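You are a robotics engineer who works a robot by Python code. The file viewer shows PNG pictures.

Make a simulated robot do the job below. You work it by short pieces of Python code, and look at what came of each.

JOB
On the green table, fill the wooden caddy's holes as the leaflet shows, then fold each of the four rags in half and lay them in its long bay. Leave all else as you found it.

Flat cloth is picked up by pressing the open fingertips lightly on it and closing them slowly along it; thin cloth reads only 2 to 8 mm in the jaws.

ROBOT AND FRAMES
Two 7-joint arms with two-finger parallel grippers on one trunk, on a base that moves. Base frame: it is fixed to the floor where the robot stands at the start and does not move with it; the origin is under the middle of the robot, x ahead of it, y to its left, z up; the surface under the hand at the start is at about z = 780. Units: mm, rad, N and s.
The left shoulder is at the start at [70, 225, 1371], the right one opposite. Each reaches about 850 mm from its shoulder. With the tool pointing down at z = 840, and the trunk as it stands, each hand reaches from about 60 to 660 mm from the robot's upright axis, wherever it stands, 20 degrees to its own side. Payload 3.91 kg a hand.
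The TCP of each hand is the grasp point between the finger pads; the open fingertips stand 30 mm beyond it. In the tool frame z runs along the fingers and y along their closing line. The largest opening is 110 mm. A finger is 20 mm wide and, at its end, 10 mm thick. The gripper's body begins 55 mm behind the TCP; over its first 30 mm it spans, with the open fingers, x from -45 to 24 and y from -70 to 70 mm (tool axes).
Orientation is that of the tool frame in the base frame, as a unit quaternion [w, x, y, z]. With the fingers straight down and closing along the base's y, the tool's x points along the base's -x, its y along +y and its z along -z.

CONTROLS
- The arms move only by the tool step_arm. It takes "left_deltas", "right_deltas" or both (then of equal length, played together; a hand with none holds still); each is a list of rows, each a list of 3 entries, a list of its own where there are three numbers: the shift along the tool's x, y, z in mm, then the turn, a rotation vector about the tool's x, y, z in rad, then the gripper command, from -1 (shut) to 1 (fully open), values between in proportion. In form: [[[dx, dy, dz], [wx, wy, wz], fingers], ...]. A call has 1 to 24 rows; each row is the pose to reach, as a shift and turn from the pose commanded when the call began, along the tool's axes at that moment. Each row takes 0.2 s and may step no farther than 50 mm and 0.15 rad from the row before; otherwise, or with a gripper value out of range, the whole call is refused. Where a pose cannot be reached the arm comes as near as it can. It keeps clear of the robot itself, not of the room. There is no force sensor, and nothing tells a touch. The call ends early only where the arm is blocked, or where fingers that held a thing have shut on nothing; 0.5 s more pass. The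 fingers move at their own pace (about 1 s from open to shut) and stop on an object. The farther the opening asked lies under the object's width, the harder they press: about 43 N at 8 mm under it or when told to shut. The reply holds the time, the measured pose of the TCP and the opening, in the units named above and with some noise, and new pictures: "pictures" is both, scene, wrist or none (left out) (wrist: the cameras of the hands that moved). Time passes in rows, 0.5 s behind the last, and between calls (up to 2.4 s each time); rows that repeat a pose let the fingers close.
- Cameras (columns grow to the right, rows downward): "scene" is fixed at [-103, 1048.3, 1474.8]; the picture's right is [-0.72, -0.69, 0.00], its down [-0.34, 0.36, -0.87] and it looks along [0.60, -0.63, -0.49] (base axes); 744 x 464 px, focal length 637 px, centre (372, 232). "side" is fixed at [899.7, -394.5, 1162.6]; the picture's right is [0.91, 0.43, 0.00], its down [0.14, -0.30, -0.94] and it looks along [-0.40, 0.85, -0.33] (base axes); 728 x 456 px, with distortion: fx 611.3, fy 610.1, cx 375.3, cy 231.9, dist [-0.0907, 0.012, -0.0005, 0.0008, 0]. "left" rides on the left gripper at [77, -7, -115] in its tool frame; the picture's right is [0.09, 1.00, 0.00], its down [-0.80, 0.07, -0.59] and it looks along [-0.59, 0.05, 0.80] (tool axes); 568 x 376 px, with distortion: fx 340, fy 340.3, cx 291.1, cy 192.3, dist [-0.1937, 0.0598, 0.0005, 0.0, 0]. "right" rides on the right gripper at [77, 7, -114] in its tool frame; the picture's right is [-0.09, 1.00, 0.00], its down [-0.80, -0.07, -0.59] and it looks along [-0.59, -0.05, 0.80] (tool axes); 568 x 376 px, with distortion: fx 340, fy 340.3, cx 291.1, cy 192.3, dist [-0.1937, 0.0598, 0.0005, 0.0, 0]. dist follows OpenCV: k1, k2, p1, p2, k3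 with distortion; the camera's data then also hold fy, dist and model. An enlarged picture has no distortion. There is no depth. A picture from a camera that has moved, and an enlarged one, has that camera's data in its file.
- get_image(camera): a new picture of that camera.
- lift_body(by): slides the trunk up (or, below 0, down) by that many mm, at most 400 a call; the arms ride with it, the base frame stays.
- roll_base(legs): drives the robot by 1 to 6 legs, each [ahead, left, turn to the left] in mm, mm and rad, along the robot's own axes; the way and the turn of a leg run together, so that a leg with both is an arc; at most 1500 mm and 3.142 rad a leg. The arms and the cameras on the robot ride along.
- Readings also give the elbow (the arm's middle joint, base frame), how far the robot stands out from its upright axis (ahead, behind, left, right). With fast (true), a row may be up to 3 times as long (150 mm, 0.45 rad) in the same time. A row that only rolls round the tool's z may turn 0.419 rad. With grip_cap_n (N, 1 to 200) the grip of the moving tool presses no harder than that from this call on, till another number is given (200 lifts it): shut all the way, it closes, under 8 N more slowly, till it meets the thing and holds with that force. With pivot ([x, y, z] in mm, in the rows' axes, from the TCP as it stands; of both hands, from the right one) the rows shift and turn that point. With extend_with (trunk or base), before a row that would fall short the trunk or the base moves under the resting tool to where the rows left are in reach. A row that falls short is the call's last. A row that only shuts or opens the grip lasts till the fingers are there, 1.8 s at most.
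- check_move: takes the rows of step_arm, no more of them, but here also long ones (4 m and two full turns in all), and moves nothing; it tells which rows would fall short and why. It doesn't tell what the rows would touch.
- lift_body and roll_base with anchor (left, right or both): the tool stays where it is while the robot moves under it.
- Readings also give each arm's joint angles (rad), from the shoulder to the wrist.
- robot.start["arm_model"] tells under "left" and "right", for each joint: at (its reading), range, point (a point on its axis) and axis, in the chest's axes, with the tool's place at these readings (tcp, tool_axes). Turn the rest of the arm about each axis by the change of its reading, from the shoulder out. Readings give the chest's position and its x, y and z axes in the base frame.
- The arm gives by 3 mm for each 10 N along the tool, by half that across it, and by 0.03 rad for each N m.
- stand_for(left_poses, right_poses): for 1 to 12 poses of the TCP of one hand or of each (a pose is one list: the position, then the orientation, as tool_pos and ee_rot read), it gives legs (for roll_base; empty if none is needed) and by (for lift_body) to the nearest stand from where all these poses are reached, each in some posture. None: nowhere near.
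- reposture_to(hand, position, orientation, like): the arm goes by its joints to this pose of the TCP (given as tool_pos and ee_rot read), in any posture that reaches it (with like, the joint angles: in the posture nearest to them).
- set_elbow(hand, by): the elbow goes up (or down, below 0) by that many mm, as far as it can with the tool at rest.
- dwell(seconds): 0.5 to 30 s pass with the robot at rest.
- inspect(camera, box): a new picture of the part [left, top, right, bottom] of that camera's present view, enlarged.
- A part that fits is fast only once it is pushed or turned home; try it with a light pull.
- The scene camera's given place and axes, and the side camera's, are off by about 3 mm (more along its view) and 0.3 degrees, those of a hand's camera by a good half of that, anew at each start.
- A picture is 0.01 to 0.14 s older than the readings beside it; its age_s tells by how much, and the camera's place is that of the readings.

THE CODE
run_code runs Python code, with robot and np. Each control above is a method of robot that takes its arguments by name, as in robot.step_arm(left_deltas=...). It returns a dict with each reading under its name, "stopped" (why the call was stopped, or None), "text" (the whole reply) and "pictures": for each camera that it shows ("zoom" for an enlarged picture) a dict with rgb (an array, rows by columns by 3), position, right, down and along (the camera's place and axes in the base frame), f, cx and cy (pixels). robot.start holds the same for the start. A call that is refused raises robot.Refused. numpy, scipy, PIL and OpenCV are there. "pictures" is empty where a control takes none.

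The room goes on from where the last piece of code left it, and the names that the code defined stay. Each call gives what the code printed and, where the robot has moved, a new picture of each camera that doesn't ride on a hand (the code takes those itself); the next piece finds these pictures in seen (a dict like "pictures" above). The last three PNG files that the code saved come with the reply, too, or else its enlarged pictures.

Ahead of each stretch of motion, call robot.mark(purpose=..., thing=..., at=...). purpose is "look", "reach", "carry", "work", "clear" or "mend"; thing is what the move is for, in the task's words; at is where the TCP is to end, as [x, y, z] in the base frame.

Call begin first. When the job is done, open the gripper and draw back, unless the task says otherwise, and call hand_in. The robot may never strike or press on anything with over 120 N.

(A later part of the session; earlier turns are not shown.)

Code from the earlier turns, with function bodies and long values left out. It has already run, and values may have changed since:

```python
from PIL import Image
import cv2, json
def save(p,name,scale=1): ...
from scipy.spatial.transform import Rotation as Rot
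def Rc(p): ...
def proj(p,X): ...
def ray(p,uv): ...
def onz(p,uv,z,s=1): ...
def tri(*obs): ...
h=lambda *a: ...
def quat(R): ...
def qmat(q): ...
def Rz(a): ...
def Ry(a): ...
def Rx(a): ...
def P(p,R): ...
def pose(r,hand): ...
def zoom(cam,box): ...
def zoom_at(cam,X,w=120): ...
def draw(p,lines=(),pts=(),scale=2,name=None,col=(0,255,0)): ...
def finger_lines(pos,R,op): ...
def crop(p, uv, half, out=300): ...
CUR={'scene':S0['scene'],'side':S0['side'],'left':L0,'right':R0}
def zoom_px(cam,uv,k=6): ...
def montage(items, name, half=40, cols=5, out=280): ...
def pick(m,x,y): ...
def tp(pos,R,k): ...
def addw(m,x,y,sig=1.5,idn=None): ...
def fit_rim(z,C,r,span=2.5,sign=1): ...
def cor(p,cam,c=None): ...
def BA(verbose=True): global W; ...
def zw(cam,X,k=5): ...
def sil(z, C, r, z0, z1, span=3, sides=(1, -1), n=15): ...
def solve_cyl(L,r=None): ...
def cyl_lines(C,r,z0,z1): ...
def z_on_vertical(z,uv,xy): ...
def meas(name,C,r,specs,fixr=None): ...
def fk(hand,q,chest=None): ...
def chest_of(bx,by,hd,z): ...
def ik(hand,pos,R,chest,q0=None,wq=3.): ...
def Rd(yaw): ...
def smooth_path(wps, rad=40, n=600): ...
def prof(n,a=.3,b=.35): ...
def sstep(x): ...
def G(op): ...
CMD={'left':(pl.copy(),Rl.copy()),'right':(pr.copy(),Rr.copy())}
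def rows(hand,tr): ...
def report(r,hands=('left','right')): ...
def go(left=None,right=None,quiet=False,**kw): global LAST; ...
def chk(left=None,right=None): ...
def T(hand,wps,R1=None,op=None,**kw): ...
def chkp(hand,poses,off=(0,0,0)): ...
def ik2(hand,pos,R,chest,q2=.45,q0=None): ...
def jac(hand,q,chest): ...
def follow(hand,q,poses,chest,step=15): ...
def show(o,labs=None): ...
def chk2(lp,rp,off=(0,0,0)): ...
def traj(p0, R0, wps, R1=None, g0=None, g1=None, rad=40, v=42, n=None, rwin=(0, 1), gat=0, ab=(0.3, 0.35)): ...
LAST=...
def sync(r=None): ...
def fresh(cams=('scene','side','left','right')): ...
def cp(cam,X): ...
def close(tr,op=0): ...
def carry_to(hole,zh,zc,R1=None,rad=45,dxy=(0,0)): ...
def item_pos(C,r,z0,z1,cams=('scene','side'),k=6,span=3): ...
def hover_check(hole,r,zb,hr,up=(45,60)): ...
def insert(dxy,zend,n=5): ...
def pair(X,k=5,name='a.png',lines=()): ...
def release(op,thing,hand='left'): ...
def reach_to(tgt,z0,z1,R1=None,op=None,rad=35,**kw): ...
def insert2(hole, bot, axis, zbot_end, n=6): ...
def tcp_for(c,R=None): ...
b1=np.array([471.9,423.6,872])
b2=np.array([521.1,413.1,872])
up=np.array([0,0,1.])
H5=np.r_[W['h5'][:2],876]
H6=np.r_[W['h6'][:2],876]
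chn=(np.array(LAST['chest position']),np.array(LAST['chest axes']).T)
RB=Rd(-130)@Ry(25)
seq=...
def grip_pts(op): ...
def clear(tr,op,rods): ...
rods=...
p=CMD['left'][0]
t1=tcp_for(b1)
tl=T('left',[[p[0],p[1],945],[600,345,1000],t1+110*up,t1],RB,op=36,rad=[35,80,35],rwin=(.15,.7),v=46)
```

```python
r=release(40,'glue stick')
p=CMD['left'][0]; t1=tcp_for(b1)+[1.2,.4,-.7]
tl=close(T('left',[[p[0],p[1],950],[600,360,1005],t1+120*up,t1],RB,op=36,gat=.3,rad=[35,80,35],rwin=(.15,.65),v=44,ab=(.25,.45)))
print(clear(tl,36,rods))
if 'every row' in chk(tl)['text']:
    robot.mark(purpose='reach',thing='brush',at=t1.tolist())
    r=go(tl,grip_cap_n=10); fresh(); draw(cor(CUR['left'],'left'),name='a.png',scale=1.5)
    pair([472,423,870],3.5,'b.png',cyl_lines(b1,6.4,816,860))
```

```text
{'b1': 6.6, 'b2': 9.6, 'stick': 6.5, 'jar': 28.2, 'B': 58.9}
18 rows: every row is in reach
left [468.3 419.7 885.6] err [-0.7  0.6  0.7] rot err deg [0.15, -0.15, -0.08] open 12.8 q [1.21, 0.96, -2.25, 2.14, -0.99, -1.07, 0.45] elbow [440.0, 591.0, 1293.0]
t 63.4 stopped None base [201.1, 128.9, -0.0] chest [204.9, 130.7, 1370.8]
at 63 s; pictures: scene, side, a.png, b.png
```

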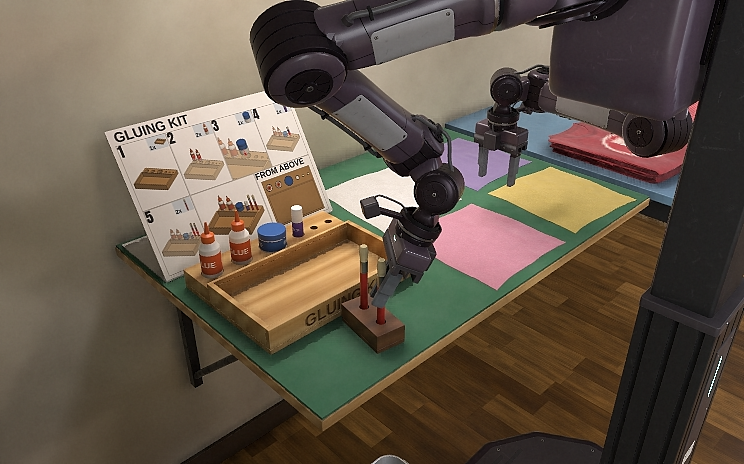

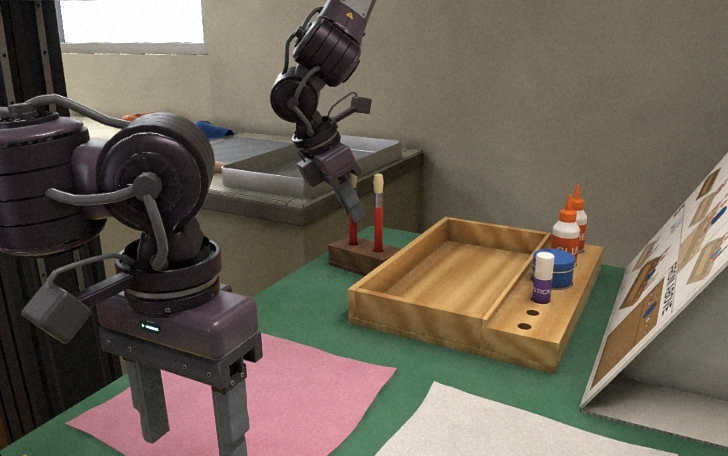

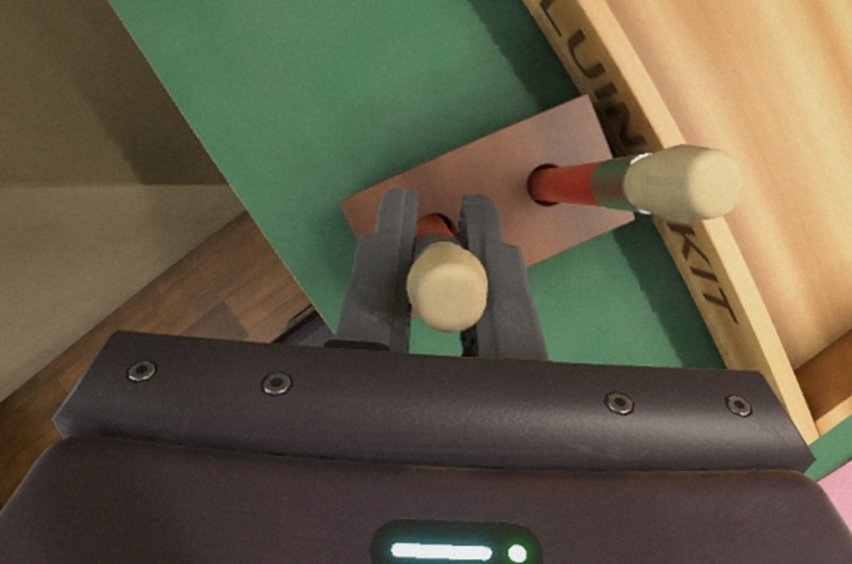

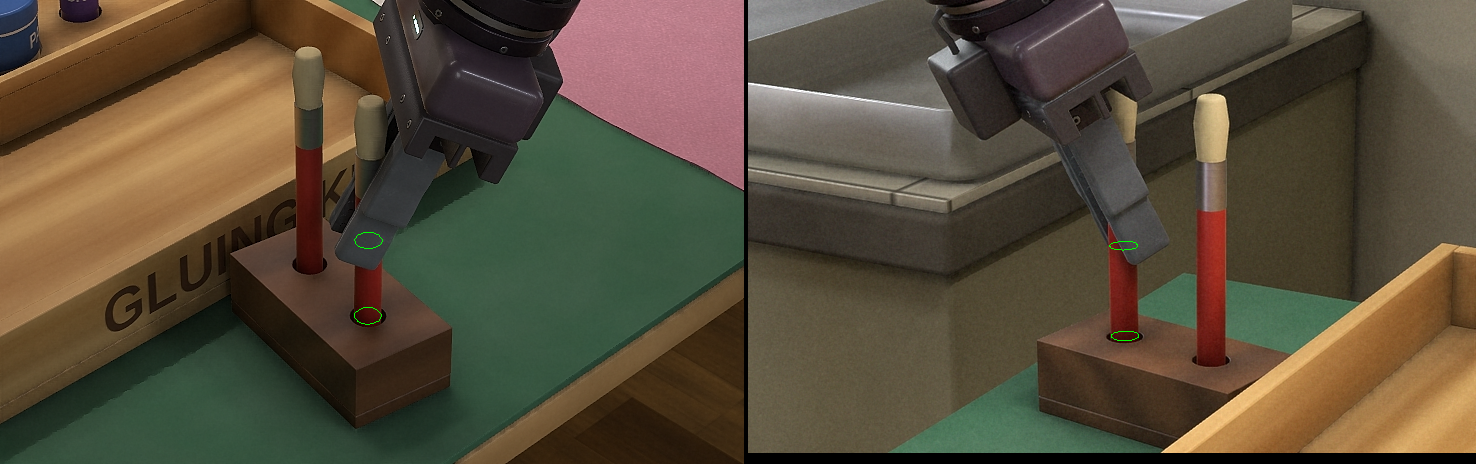

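```python
RP=Rd(-110)@Ry(25)
p=CMD['left'][0]; hv=tcp_for(np.r_[W['h5'][:2],914],RP)+[-.2,.2,0]
tl=T('left',[p+78*up,[490,345,p[2]+80],[hv[0],hv[1],p[2]+75],hv],RP,rad=[25,70,30],rwin=(.35,.85),v=44)
print(clear(tl,13,{k:v for k,v in rods.items() if k!='b1'}), clear([(hv,RP,0),(hv-38*up,RP,0)],32,rods))
print(chkp('left',[(p+78*up,RB),(hv,RP),(hv-38*up,RP),(hv-38*up+[0,-39,0],RP)])['text'])
if 'every row' in chk(tl)['text']:
    robot.mark(purpose='carry',thing='brush',at=(hv-38*up).tolist())
    r=go(tl)
    d=hover_check('h5',6.4,828,8,up=(35,50))
```

```text
{'b2': 13.5, 'stick': 27.8, 'jar': 74.2, 'B': 138.8} {'b1': 263.3, 'b2': 214.6, 'stick': 12.9, 'jar': 57.2, 'B': 137.4}
every row is in reach
14 rows: every row is in reach
left [783.6 286.  927.1] err [ 0.1 -0.5 -0.5] rot err deg [0.17, 0.17, -0.06] open 12.8 q [1.43, 0.04, -2.17, 0.9, -1.25, -0.12, 0.61] elbow [567.0, 351.0, 1318.0]
t 67.4 stopped None base [201.1, 128.9, -0.0] chest [206.8, 129.1, 1370.1]
low [785.1 292.    6.3] minus hole [-0.76, -0.25] [ 0. -0. -0.  0.] [5.6, 7.0, 7.1, 5.6]
up [784.9 292.2   6.2] minus hole [-1.03, -0.03] [ 0.2 -0.2 -0.2  0.2] [5.3, 6.7, 7.4, 5.4]
at 67 s; pictures: scene, side, a.png
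```

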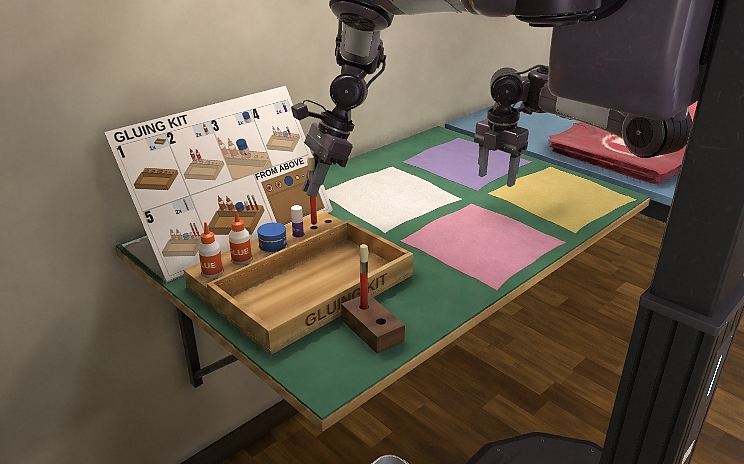

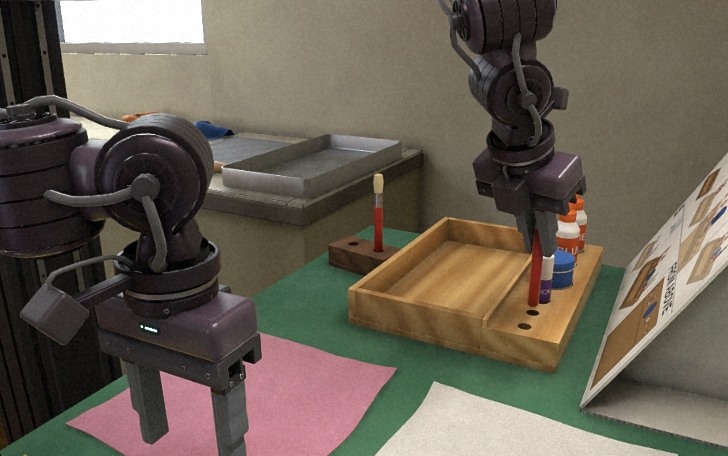

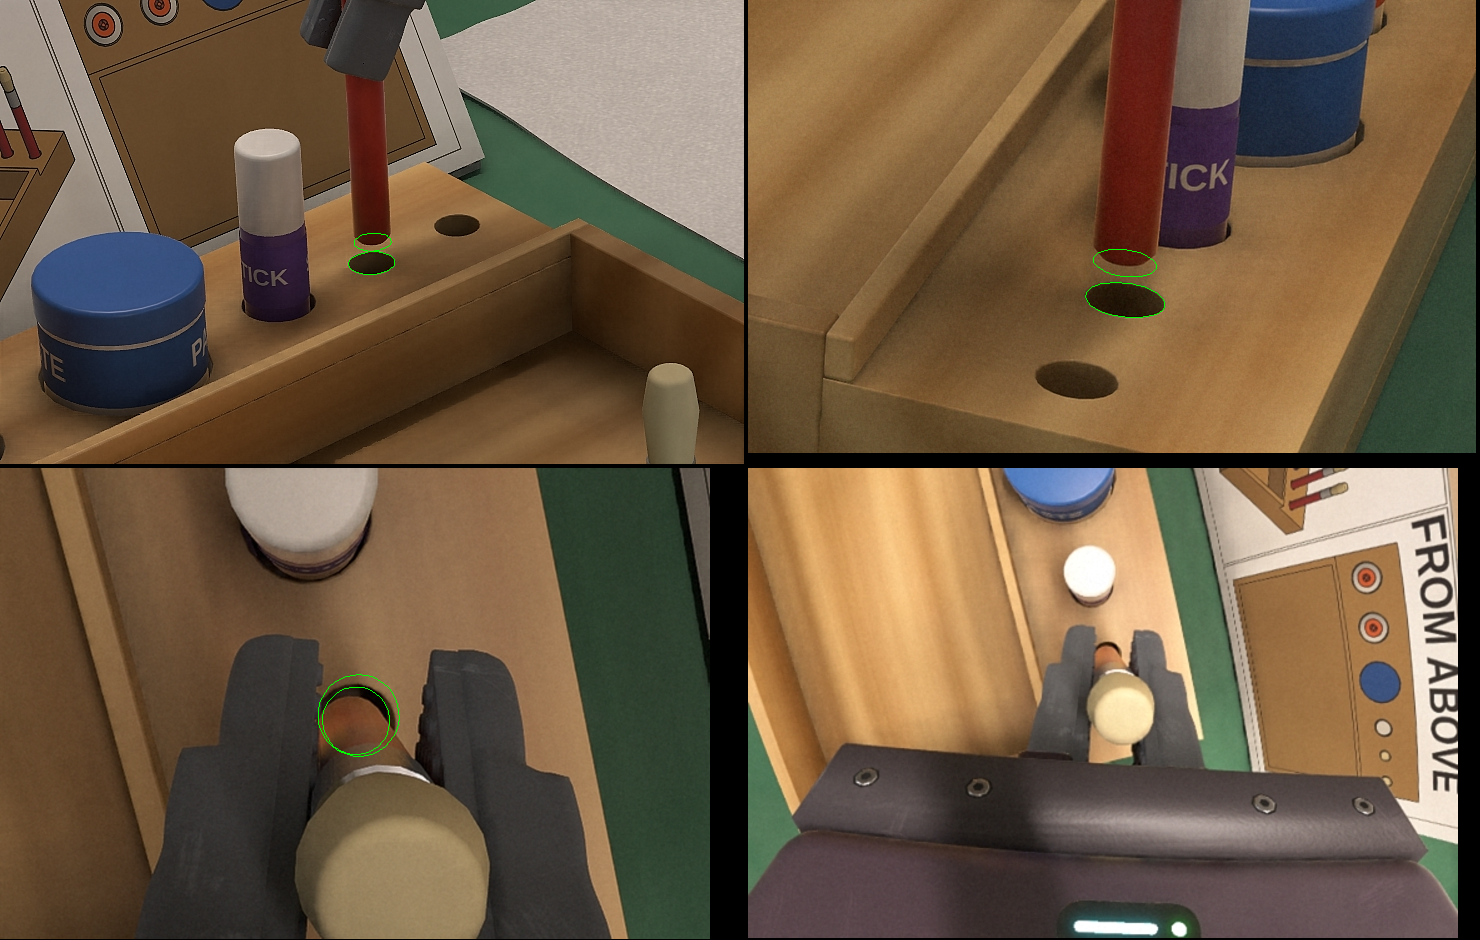

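```python
tl=insert([-.8,-.2],CMD['left'][0][2]-39.3)
if 'every row' in chk(tl)['text']:
    r=go(tl); fresh(('scene','side')); pair([786,292,875],3.2,lines=cyl_lines(W['h5'],5,940,856)[:1]+cyl_lines(W['h5'],8,819.5,856)[:1])
```

```text
5 rows: every row is in reach
left [784.  286.7 887.8] err [-0.3  0.  -0.5] rot err deg [0.1, 0.26, -0.05] open 12.8 q [1.31, -0.0, -2.15, 0.74, -1.2, -0.16, 0.53] elbow [559.0, 337.0, 1284.0]
t 68.8 stopped None base [201.1, 128.9, -0.0] chest [206.8, 129.3, 1370.5]
at 69 s; pictures: scene, side, a.png
```

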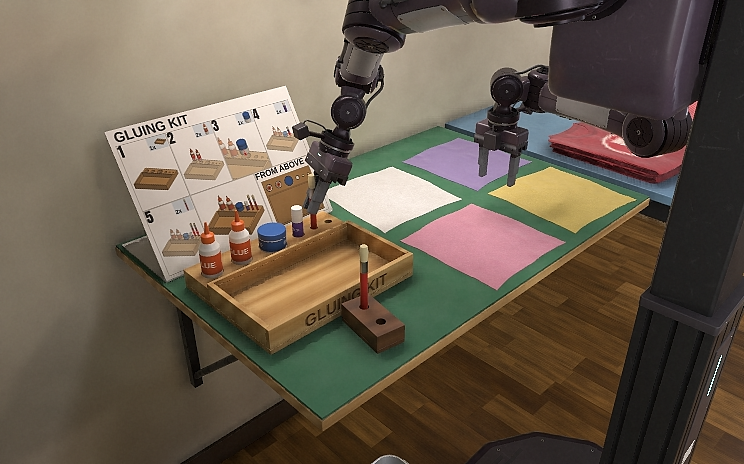

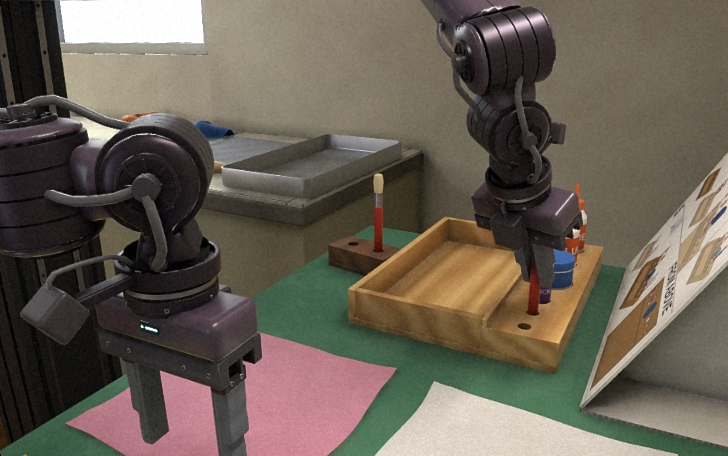

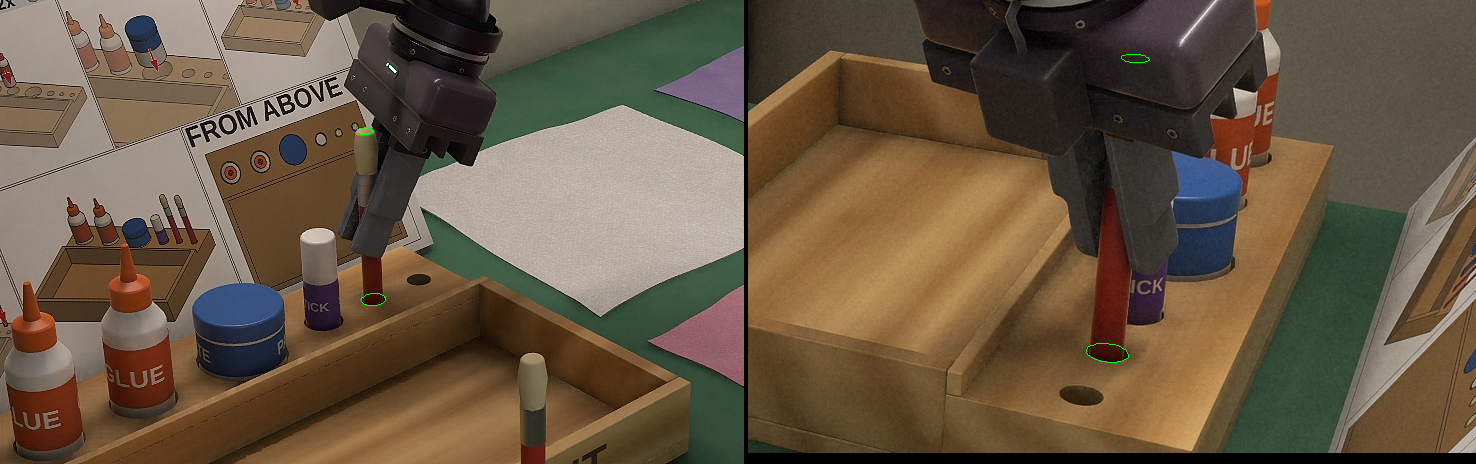

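```python
rods={'b1':(785.9,292.3,7.7,940),'b2':(521.1,413.1,7.7,938),'stick':(787.5,333.3,11,880),'jar':(790,397,28,858),'B':(793,470,19,925),'A':(795.5,535,19,925)}
r=release(34,'brush')
p=CMD['left'][0]; t2=tcp_for(b2,RP)+[.8,-.2,-.7]; ld=np.array([-.342,-.94,0])
tl=close(T('left',[p+ld*52+30*up,t2+ld*75+25*up,t2],RP,rad=[28,40],v=44,ab=(.35,.45)))
print(clear([(p,RP,0)]+tl,34,rods))
if 'every row' in chk(tl)['text']:
    robot.mark(purpose='reach',thing='second brush',at=t2.tolist())
    r=go(tl); fresh(); draw(cor(CUR['left'],'left'),name='a.png',scale=1.5)
```

```text
{'b1': 8.0, 'b2': 6.9, 'stick': 12.5, 'jar': 56.5, 'B': 136.9, 'A': 198.5}
15 rows: every row is in reach
left [519.6 406.8 885.3] err [-0.1 -0.1  0.4] rot err deg [0.33, 0.17, -0.21] open 12.8 q [1.39, 0.65, -2.32, 1.96, -1.21, -0.69, 1.07] elbow [513.0, 524.0, 1311.0]
t 75.5 stopped None base [201.1, 128.9, -0.0] chest [205.3, 130.2, 1369.7]
at 76 s; pictures: scene, side, a.png
```

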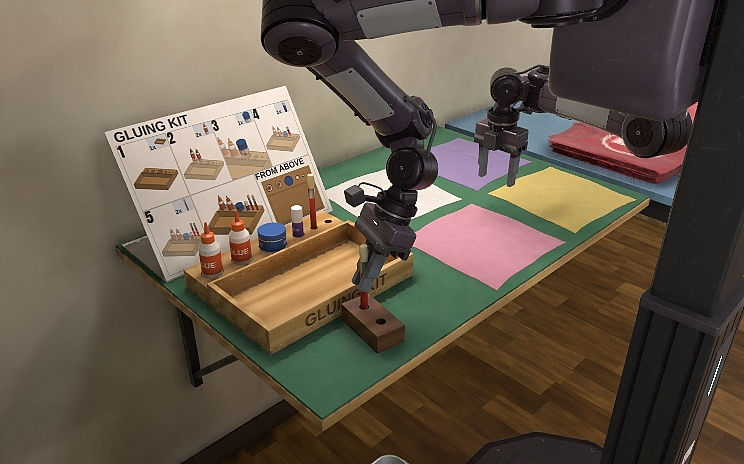

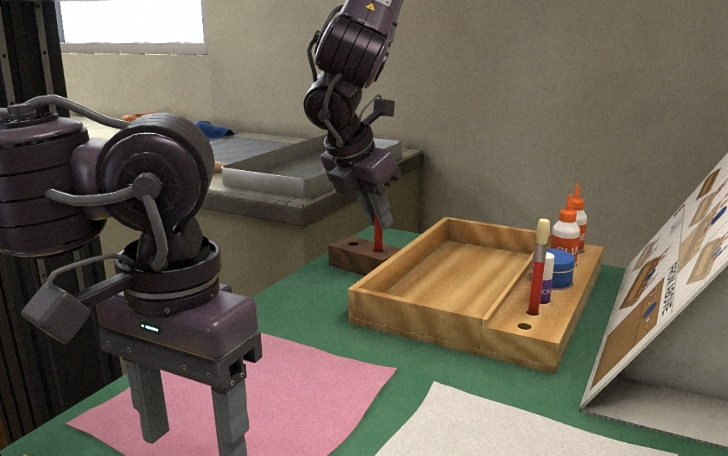

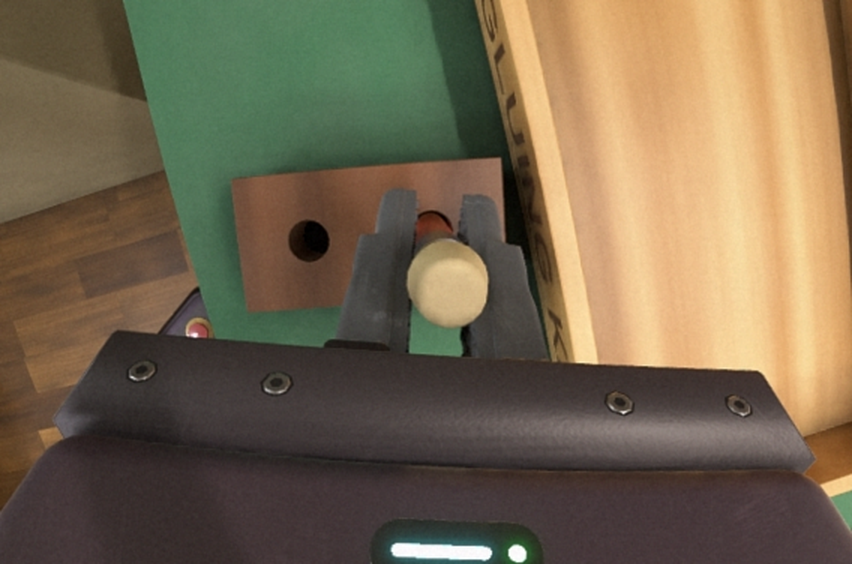

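```python
p=CMD['left'][0]; hv=tcp_for(np.r_[W['h6'][:2],911],RP)+[.4,.2,0]
tl=T('left',[p+75*up,[720,250,p[2]+72],[hv[0],hv[1],p[2]+66],hv],RP,rad=[28,70,25],v=44)
print(clear(tl,13,{k:v for k,v in rods.items() if k!='b2'}), clear([(hv,RP,0),(hv-38*up,RP,0)],32,rods))
if 'every row' in chk(tl)['text']:
    robot.mark(purpose='carry',thing='second brush',at=(hv-36*up).tolist())
    r=go(tl)
    d=hover_check('h6',6.4,826.7,8,up=(35,50))
```

```text
{'b1': 14.2, 'stick': 54.5, 'jar': 105.7, 'B': 173.7, 'A': 226.4} {'b1': 14.1, 'b2': 234.4, 'stick': 49.5, 'jar': 94.7, 'B': 175.7, 'A': 232.3}
13 rows: every row is in reach
left [782.5 246.9 924.2] err [-0.  -0.7 -0.4] rot err deg [0.03, -0.03, -0.18] open 12.8 q [1.42, -0.09, -2.22, 0.81, -1.25, -0.04, 0.65] elbow [564.0, 313.0, 1313.0]
t 79.0 stopped None base [201.1, 128.9, -0.0] chest [206.7, 128.8, 1369.8]
low [784.6 253.    6.3] minus hole [0.29, -0.29] [ 0.1 -0.1 -0.1  0.1] [6.2, 6.3, 6.2, 6.7]
up [784.6 253.2   6.4] minus hole [0.29, -0.18] [ 0. -0. -0.  0.] [6.5, 6.3, 6.2, 6.7]
at 79 s; pictures: scene, side, a.png
```

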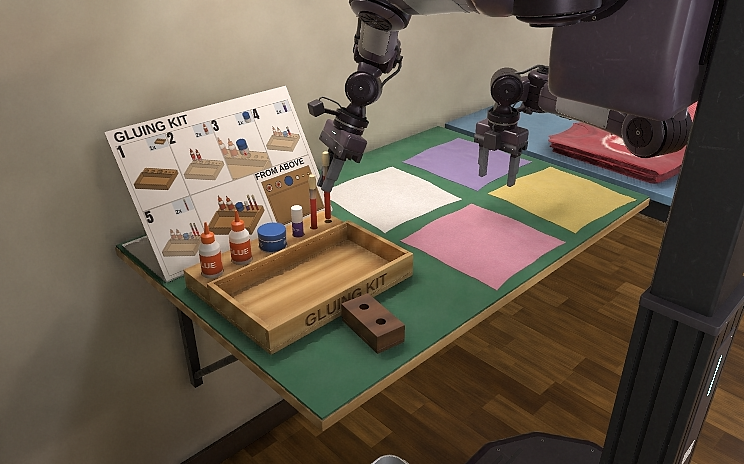

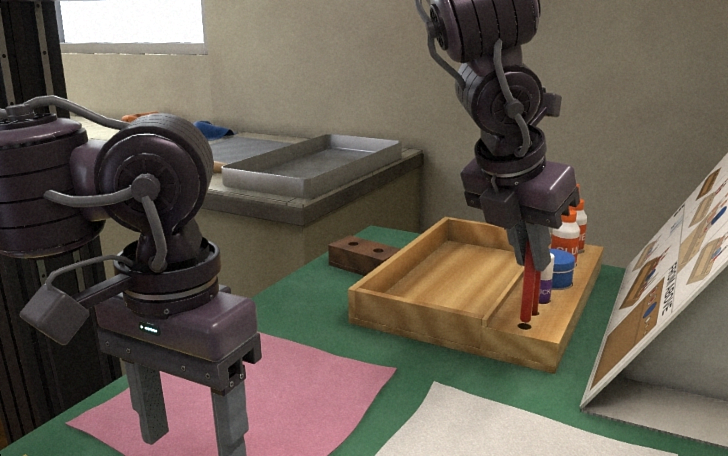

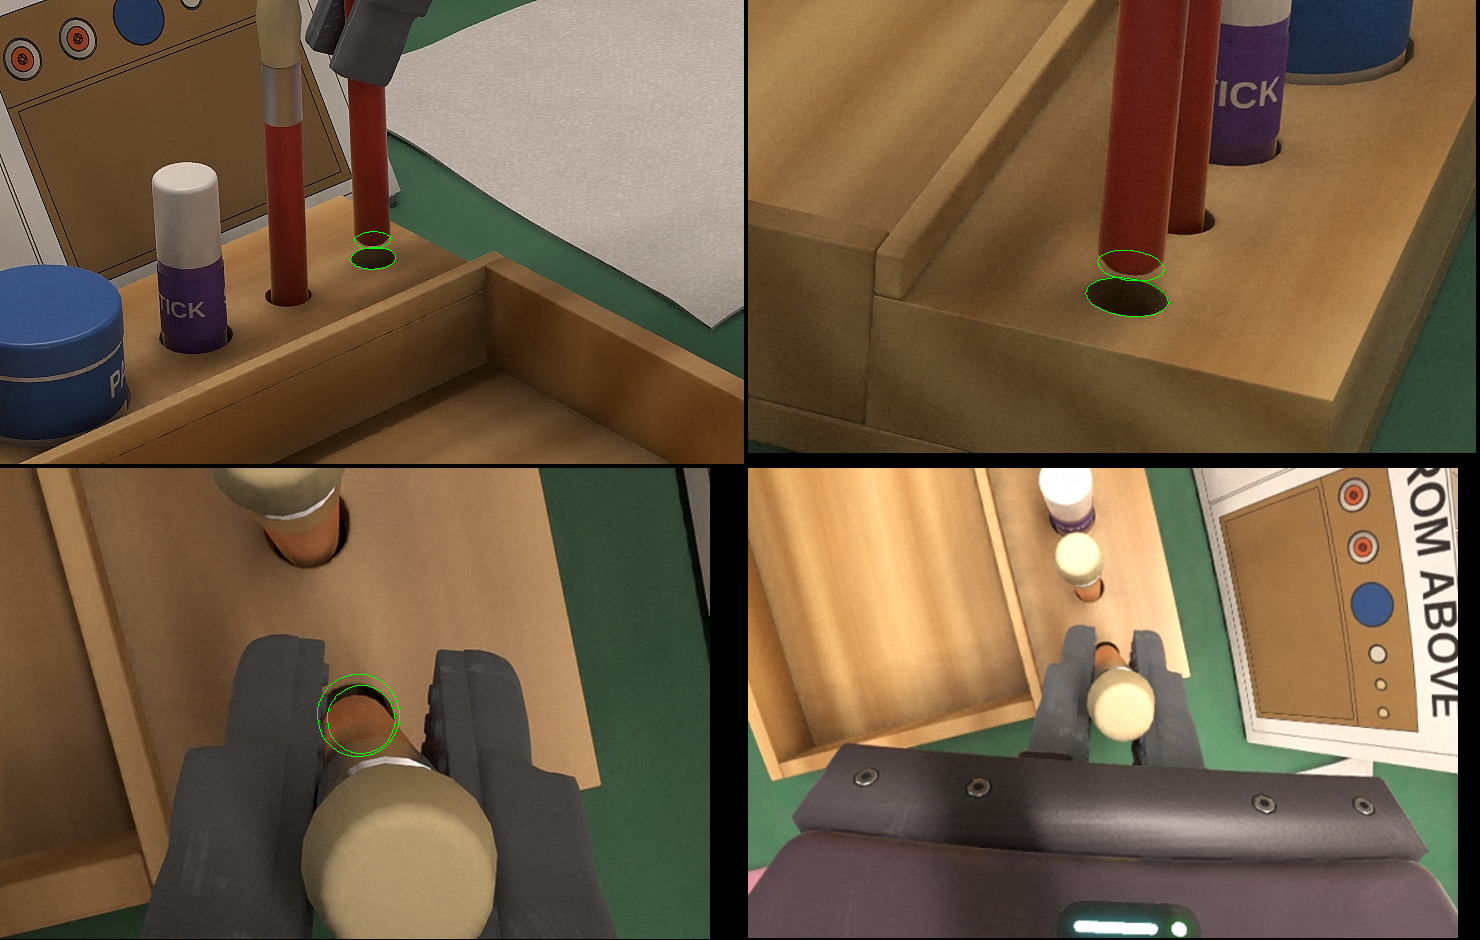

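```python
tl=insert([.2,-.2],CMD['left'][0][2]-36.5)
if 'every row' in chk(tl)['text']:
    r=go(tl)
fresh()
def ortho(ps,x0,x1,y0,y1,z,res=1.,grid=50):
    # top view: x up, y to the left
    xs=np.arange(x1,x0,-1/res); ys=np.arange(y1,y0,-1/res); YY,XX=np.meshgrid(ys,xs); X=np.c_[XX.ravel(),YY.ravel(),np.full(XX.size,z)]
    out=np.zeros(XX.shape+(3,),np.uint8)
    for p in ps:
        uv=proj(p,X).reshape(XX.shape+(2,)).astype(np.float32)-.5; H,W_=p['rgb'].shape[:2]
        c=(X-p['position'])@Rc(p).T; ok=((c[:,2]>0)&(np.hypot(c[:,0],c[:,1])<1.25*c[:,2])).reshape(XX.shape)&(uv[...,0]>=0)&(uv[...,0]<W_-1)&(uv[...,1]>=0)&(uv[...,1]<H-1)
        out[ok]=cv2.remap(p['rgb'],uv[...,0],uv[...,1],cv2.INTER_CUBIC)[ok]
    raw=out.copy()
    if grid:
        for x in range(int(np.ceil(x0/grid))*grid,int(x1),grid):
            v=int(round((x1-x)*res)); cv2.putText(out,str(x),(2,v-2),0,.4,(255,255,0),1)
            for y in range(int(np.ceil(y0/grid))*grid,int(y1),grid): cv2.drawMarker(out,(int(round((y1-y)*res)),v),(0,0,0),cv2.MARKER_CROSS,7,1)
        for y in range(int(np.ceil(y0/grid))*grid,int(y1),grid): cv2.putText(out,str(y),(int((y1-y)*res)-12,12),0,.4,(255,255,0),1)
    return out,raw
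zz1=cor(zoom('scene',[315,125,485,235]),'scene'); zz2=cor(zoom('scene',[395,190,575,300]),'scene'); zz3=cor(zoom('scene',[470,130,650,240]),'scene')
o,RAW=ortho([cor(CUR['scene'],'scene'),zz1,zz3,zz2],360,1040,-480,260,782,1.6); Image.fromarray(o).save('a.png')
draw(CUR['right'],name='b.png',scale=1.5)
```

```text
5 rows: every row is in reach
left [782.5 247.  888.1] err [ 0.2 -0.8  0. ] rot err deg [-0.02, 0.04, -0.11] open 12.8 q [1.29, -0.13, -2.17, 0.62, -1.22, -0.11, 0.54] elbow [552.0, 300.0, 1277.0]
t 80.6 stopped None base [201.1, 128.9, -0.0] chest [206.7, 128.8, 1370.0]
at 81 s; pictures: scene, side, a.png, b.png
```

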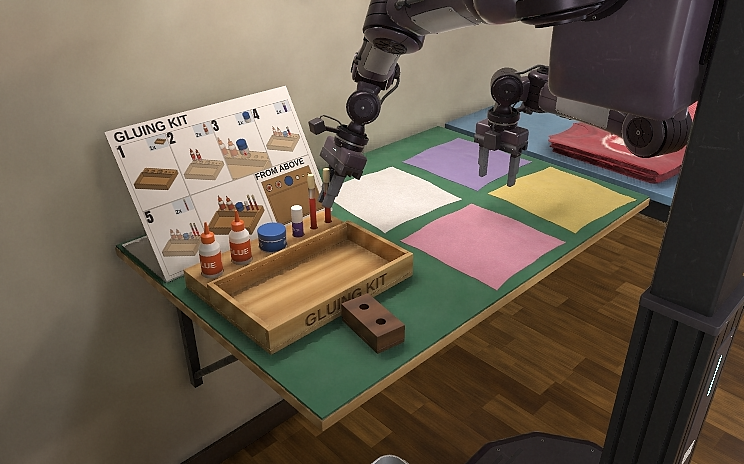

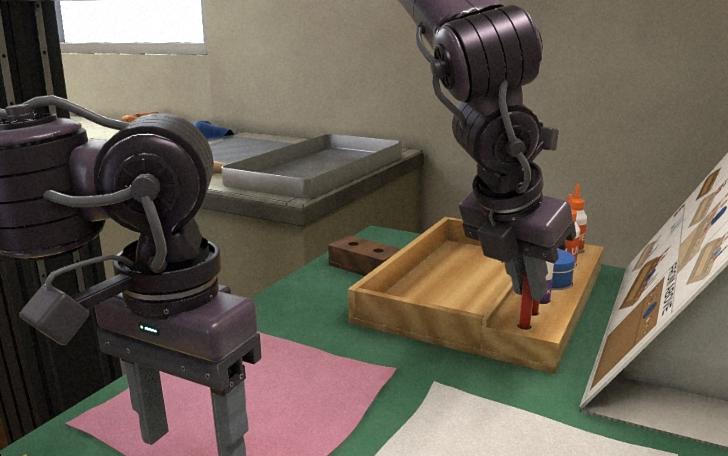

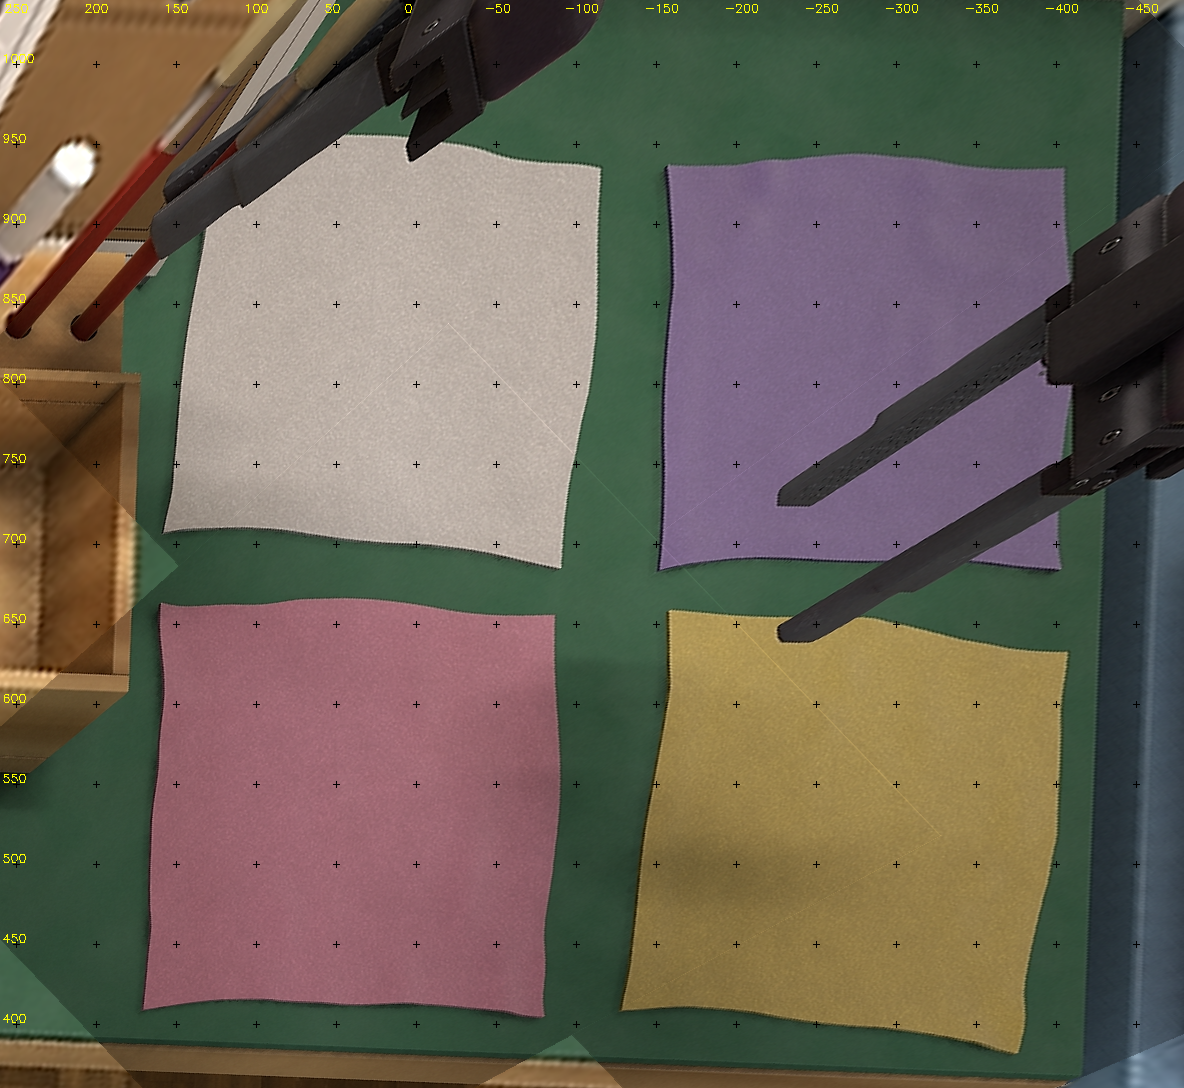

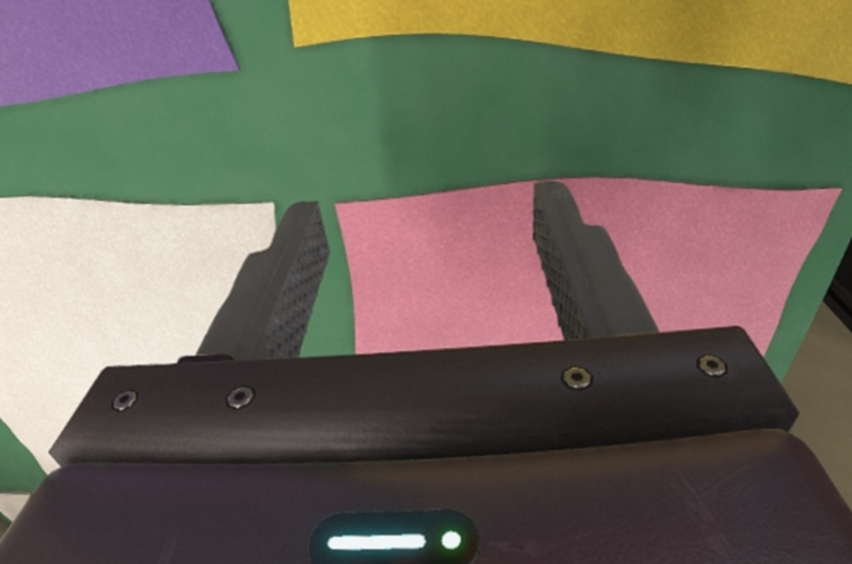

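```python
def centerline(mask,x1=1040,y1=260,res=1.6):
    v,u=np.nonzero(mask); X=np.c_[x1-v/res,y1-u/res]; return X
hsv=cv2.cvtColor(RAW,cv2.COLOR_RGB2HSV)
def uv2(u,v): return np.array([1040-v/1.6,260-u/1.6])
RAG={'pink':[uv2(144,1009),uv2(544,1017),uv2(554,615),uv2(160,603)],'white':[uv2(164,532),uv2(562,568),uv2(601,167),np.array([958,131])],
'purple':[uv2(659,571),uv2(1061,570),uv2(1064,168),uv2(667,165)],'yellow':[uv2(622,1010),uv2(1019,1054),uv2(1068,652),uv2(668,610)]}
GRASP={}
for k,c in RAG.items():
    NL,NR,FR,FL=c; mL=(NL+FL)/2; mR=(NR+FR)/2; d=(mL-mR)/np.linalg.norm(mL-mR); C=(mL+mR)/2+np.array([2.5,0]); yaw=np.degrees(np.arctan2(d[1],d[0]))-90
    GRASP[k]=(C,yaw); print(k,C,round(yaw,1),'L',C+85*d,'R',C-85*d)
HS=85
def hands(C,yaw,z,lean=0,hs=None):
    # fingertip mid-line centre C (x,y), fingertip height z -> TCP poses of both hands
    hs=hs or HS; Q=Rz(yaw)@Ry(-lean); out={}
    for hd,s in (('left',1),('right',-1)):
        R=Q@Rd(-90*s); tip=np.array([C[0],C[1],z])+Rz(yaw)@[0,s*hs,0]; out[hd]=(tip-30*R[:,2],R)
    return out
def base_now(r=None):
    b=(r or LAST)['robot x, y, heading']; return b[0],b[1],np.degrees(b[2])
def to_now(p,R,stand,dz=0):
    bx,by,bh=base_now(); Q=Rz(bh-stand[2]); return Q@(np.array(p)-[stand[0],stand[1],dz])+[bx,by,0],Q@R
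def chkseq(seq):
    l=[(*s['left'],0.) for s in seq]; r_=[(*s['right'],0.) for s in seq]
    return robot.check_move(left_deltas=rows('left',l),right_deltas=rows('right',r_))['text']
def at(stand,H,dz=0): return {k:to_now(*v,stand,dz) for k,v in H.items()}
BAYC=np.array([660,401.5]); BY=-2.2; bx_=Rz(BY)[:2,0]
C,yaw=GRASP['pink']
pre=[{'left':(np.array([764,198,918.]),RP),'right':CMD['right']},hands(C,yaw,840),hands(C,yaw,780),hands(C,yaw,950)]
for stand in ((340,90,5),(330,100,10),(300,100,15),(250,110,10)):
    seq=pre+[at(stand,hands([690,200],BY,950)),at(stand,hands(BAYC+70*bx_,BY,950)),at(stand,hands(BAYC+72*bx_,BY,890)),at(stand,hands(BAYC-40*bx_,BY,798,15)),at(stand,hands(BAYC-40*bx_,BY,870,0)),
      at(stand,hands(GRASP['white'][0]+[-100,50],GRASP['white'][1],870)),at(stand,hands(*GRASP['white'],780)),at(stand,hands(*GRASP['white'],950))]
    print(stand,chkseq(seq))
```

```text
pink [535.6  40.9] -1.4 L [537.8 125.9] R [533.5 -44. ]
white [824.   20.4] -5.2 L [831.7 105.1] R [816.4 -64.2]
purple [ 812.2 -279.2] -0.1 L [ 812.4 -194.2] R [ 812.  -364.2]
yellow [ 522.8 -267.7] -6.2 L [ 531.9 -183.1] R [ 513.7 -352.2]
(340, 90, 5) right hand would fall short: row 6, 7, 8, 9, 10 (row 6: the arm would meet the robot's body; short by 101.0 mm and 0.0 rad; another posture of the arm reaches the last pose; with extend_with the robot looks for a place from which the rows are in reach)
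(330, 100, 10) left hand would fall short: row 11 (row 11: the arm can't take that pose from this posture; short by 24.0 mm and 0.0 rad; another posture of the arm reaches the last pose; with extend_with the robot looks for a place from which the rows are in reach)
right hand would fall short: row 6, 7, 8, 9, 10 (row 6: the arm would meet the robot's body; short by 61.0 mm and 0.0 rad; another posture of the arm reaches the last pose; with extend_with the robot looks for a place from which the rows are in reach)
(300, 100, 15) left hand would fall short: row 11, 12 (row 11: the arm would meet the robot's body; short by 72.0 mm and 0.0 rad; no clear posture reaches the last pose from here; it does with the base 100.0 mm ahead and 0.0 to the left; it does with the tool turned by [-0.087, -0.244, 0.0] rad about the base axes; with extend_with the robot looks for a place from which the rows are in reach)
right hand would fall short: row 6, 7, 8, 9, 10 (row 6: the arm would meet the robot's body; short by 41.0 mm and 0.0 rad; another posture of the arm reaches the last pose; with extend_with the robot looks for a place from which the rows are in reach)
(250, 110, 10) left hand would fall short: row 11, 12 (row 11: the arm would meet the robot's body; short by 90.0 mm and 0.0 rad; no clear posture reaches the last pose from here; it does with the base 100.0 mm ahead and 0.0 to the left; it does with the tool turned by [-0.07, -0.244, 0.0] rad about the base axes; with extend_with the robot looks for a place from which the rows are in reach)
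right hand would fall short: row 6, 7, 8, 9, 10 (row 6: the arm would meet the robot's body; short by 81.0 mm and 0.0 rad; another posture of the arm reaches the last pose; with extend_with the robot looks for a place from which the rows are in reach)
at 81 s; pictures: scene, side
```

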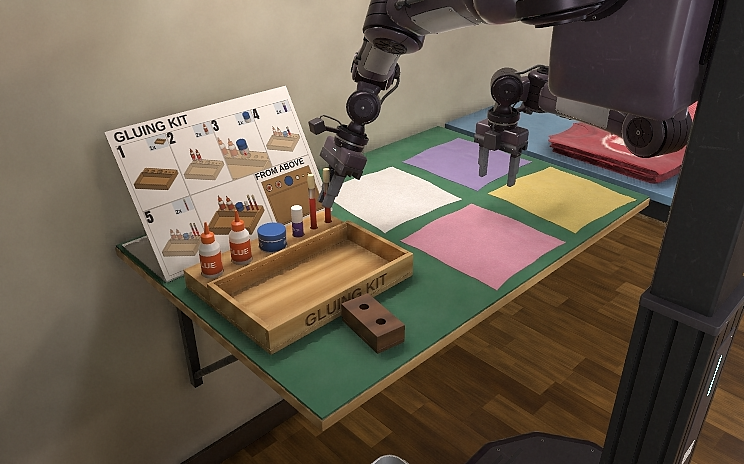

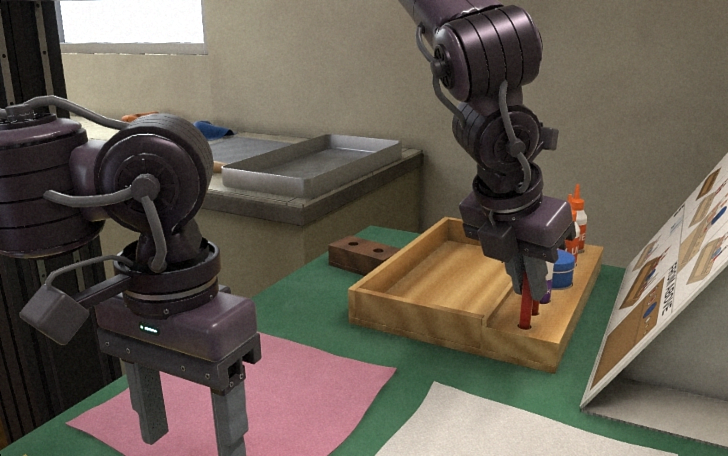

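```python
Mx=np.diag([1.,-1,1])
def mirror(H):
    bx,by,bh=base_now(); o=np.array([bx,by,0]); out={}
    for a,b in (('left','right'),('right','left')):
        p,R=H[a]; out[b]=(Mx@(p-o)+o,Mx@R@Mx)
    return out
def short(t): 
    import re
    return ' | '.join(re.sub(r'; (another|with extend|no clear|it does).*','',l) for l in t.split('\n'))
for stand in ((330,100,10),(320,100,20),(300,100,30),(330,80,30),(280,120,35)):
  for dz in (0,-80):
    bay=[at(stand,hands([690,250],BY,950),dz),at(stand,hands(BAYC+70*bx_,BY,950),dz),at(stand,hands(BAYC+72*bx_,BY,890),dz),at(stand,hands(BAYC-40*bx_,BY,798,15),dz),at(stand,hands(BAYC-40*bx_,BY,870,0),dz)]
    t1=chkseq(pre+bay)
    l=[(*s['left'],0.) for s in pre[:1]+[mirror(b) for b in bay]]; far=(np.array([201+200,129-650,900.]),Rd(45)); 
    t2=robot.check_move(left_deltas=rows('left',l),right_deltas=rows('right',[(*far,0.)]*len(l)))['text']
    print(stand,dz,'\n   direct:',short(t1),'\n   mirror:',short(t2))
```

```text
(330, 100, 10) 0 
   direct: right hand would fall short: row 6, 7, 8, 9 (row 6: the arm would meet the robot's body; short by 67.0 mm and 0.0 rad; the last pose is in reach with the trunk moved by -500.0 mm 
   mirror: left hand would fall short: row 5, 6 (row 5: the arm would meet the robot's body; short by 104.0 mm and 0.192 rad; the last pose is in reach with the trunk moved by -50.0 mm
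(330, 100, 10) -80 
   direct: right hand would fall short: row 5, 6, 7, 8, 9 (row 5: joint 6 at its end (1 is at the shoulder); short by 105.0 mm and 0.087 rad; the last pose is in reach with the trunk moved by -450.0 mm 
   mirror: left hand would fall short: row 5, 6 (row 5: the arm would meet the robot's body; short by 66.0 mm and 0.122 rad
(320, 100, 20) 0 
   direct: right hand would fall short: row 6, 7, 8 (row 6: the arm would meet the robot's body; short by 10.0 mm and 0.0 rad; the last pose is in reach with the trunk moved by -50.0 mm 
   mirror: every row is in reach
(320, 100, 20) -80 
   direct: right hand would fall short: row 5, 6, 7, 9 (row 5: joint 6 at its end (1 is at the shoulder); short by 73.0 mm and 0.175 rad; the last pose is in reach with the trunk moved by 50.0 mm 
   mirror: every row is in reach
(300, 100, 30) 0 
   direct: every row is in reach 
   mirror: every row is in reach
(300, 100, 30) -80 
   direct: right hand would fall short: row 5, 6, 7, 9 (row 5: joint 6 at its end (1 is at the shoulder); short by 49.0 mm and 0.279 rad 
   mirror: every row is in reach
(330, 80, 30) 0 
   direct: every row is in reach 
   mirror: every row is in reach
(330, 80, 30) -80 
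   direct: right hand would fall short: row 5, 6, 7, 8, 9 (row 5: joint 6 at its end (1 is at the shoulder); short by 54.0 mm and 0.279 rad; the last pose is in reach with the trunk moved by -50.0 mm 
   mirror: every row is in reach
(280, 120, 35) 0 
   direct: every row is in reach 
   mirror: every row is in reach
(280, 120, 35) -80 
   direct: right hand would fall short: row 5, 6, 7, 9 (row 5: joint 6 at its end (1 is at the shoulder); short by 43.0 mm and 0.297 rad 
   mirror: every row is in reach
at 81 s; pictures: scene, side
```

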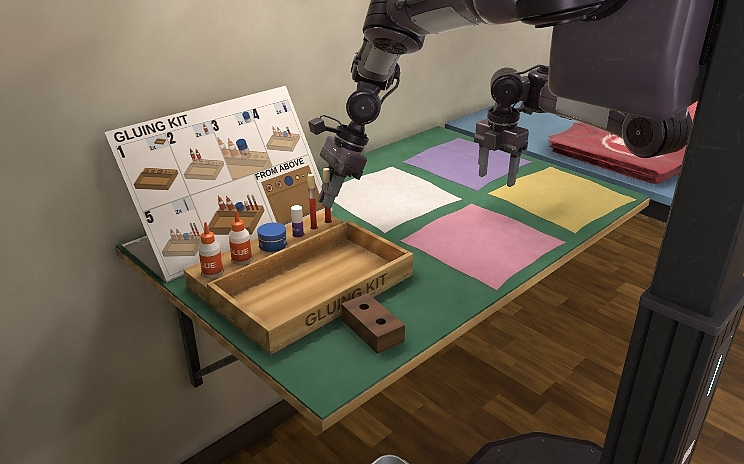

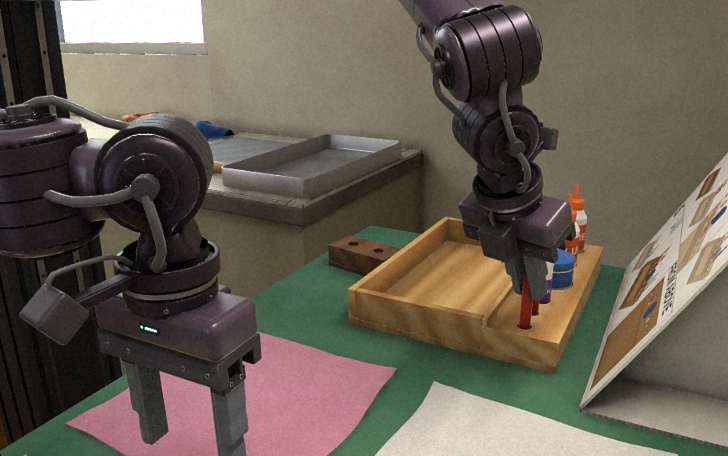

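```python
sync_r=pose(LAST,'right'); CMD['right']=sync_r
r=release(34,'second brush')
C,yaw=GRASP['pink']; H=hands(C,yaw,780.5); p=CMD['left'][0]
tl=T('left',[p+ld*55+28*up,H['left'][0]+75*up,H['left'][0]],H['left'][1],op=56,gat=.3,rad=[28,55],rwin=(.2,.7),v=44,ab=(.25,.55))
tr_=T('right',[H['right'][0]+62*up,H['right'][0]],H['right'][1],op=56,rad=45,n=len(tl),ab=(.4,.55),rwin=(0,.6))
rods['b2']=(784.3,253.3,7.7,940)
print(clear([(p,RP,0)]+tl[:5],34,rods),clear(tl[4:],56,rods),[round(t[0][2],1) for t in tl],[round(t[0][2],1) for t in tr_])
if 'every row' in chk(tl,tr_)['text']:
    robot.mark(purpose='reach',thing='pink rag',at=H['left'][0].tolist())
    r=go(tl,tr_,grip_cap_n=20); fresh()
    def handviews(name='a.png',s=1.3):
        ims=[Image.fromarray(CUR[c]['rgb']).resize((int(568*s),int(376*s)),Image.LANCZOS) for c in ('left','right')]
        M=Image.new('RGB',(ims[0].width*2+4,ims[0].height)); M.paste(ims[0],(0,0)); M.paste(ims[1],(ims[0].width+4,0)); M.save(name)
    handviews(); pair([536,41,790],2.6,'b.png')
```

```text
{'b1': 14.2, 'b2': 8.0, 'stick': 49.4, 'jar': 94.5, 'B': 175.7, 'A': 232.8} {'b1': 130.1, 'b2': 105.9, 'stick': 173.4, 'jar': 215.8, 'B': 257.3, 'A': 315.4} [np.float64(893.1), np.float64(906.6), np.float64(912.7), np.float64(907.2), np.float64(901.7), np.float64(896.2), np.float64(890.1), np.float64(871.2), np.float64(844.6), np.float64(824.4), np.float64(813.4), np.float64(810.5)] [np.float64(878.1), np.float64(877.6), np.float64(876.8), np.float64(875.8), np.float64(874.4), np.float64(868.3), np.float64(855.2), np.float64(839.5), np.float64(826.2), np.float64(816.9), np.float64(811.8), np.float64(810.5)]
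12 rows: every row is in reach
left [536.7 126.6 811.4] err [-1.1  0.7  0.9] rot err deg [0.16, -0.0, -0.02] open 55.8 q [1.09, 0.13, -2.02, 1.41, -0.99, -0.4, 1.25] elbow [533.0, 375.0, 1224.0]
right [533.8 -43.  811.2] err [0.3 1.  0.7] rot err deg [-0.24, 0.08, -0.18] open 55.8 q [-0.26, 0.19, -0.16, 1.71, -0.72, -1.37, -0.62] elbow [213.0, -149.0, 1081.0]
t 84.5 stopped None base [201.1, 128.9, -0.0] chest [204.8, 128.7, 1370.5]
at 85 s; pictures: scene, side, a.png, b.png
```

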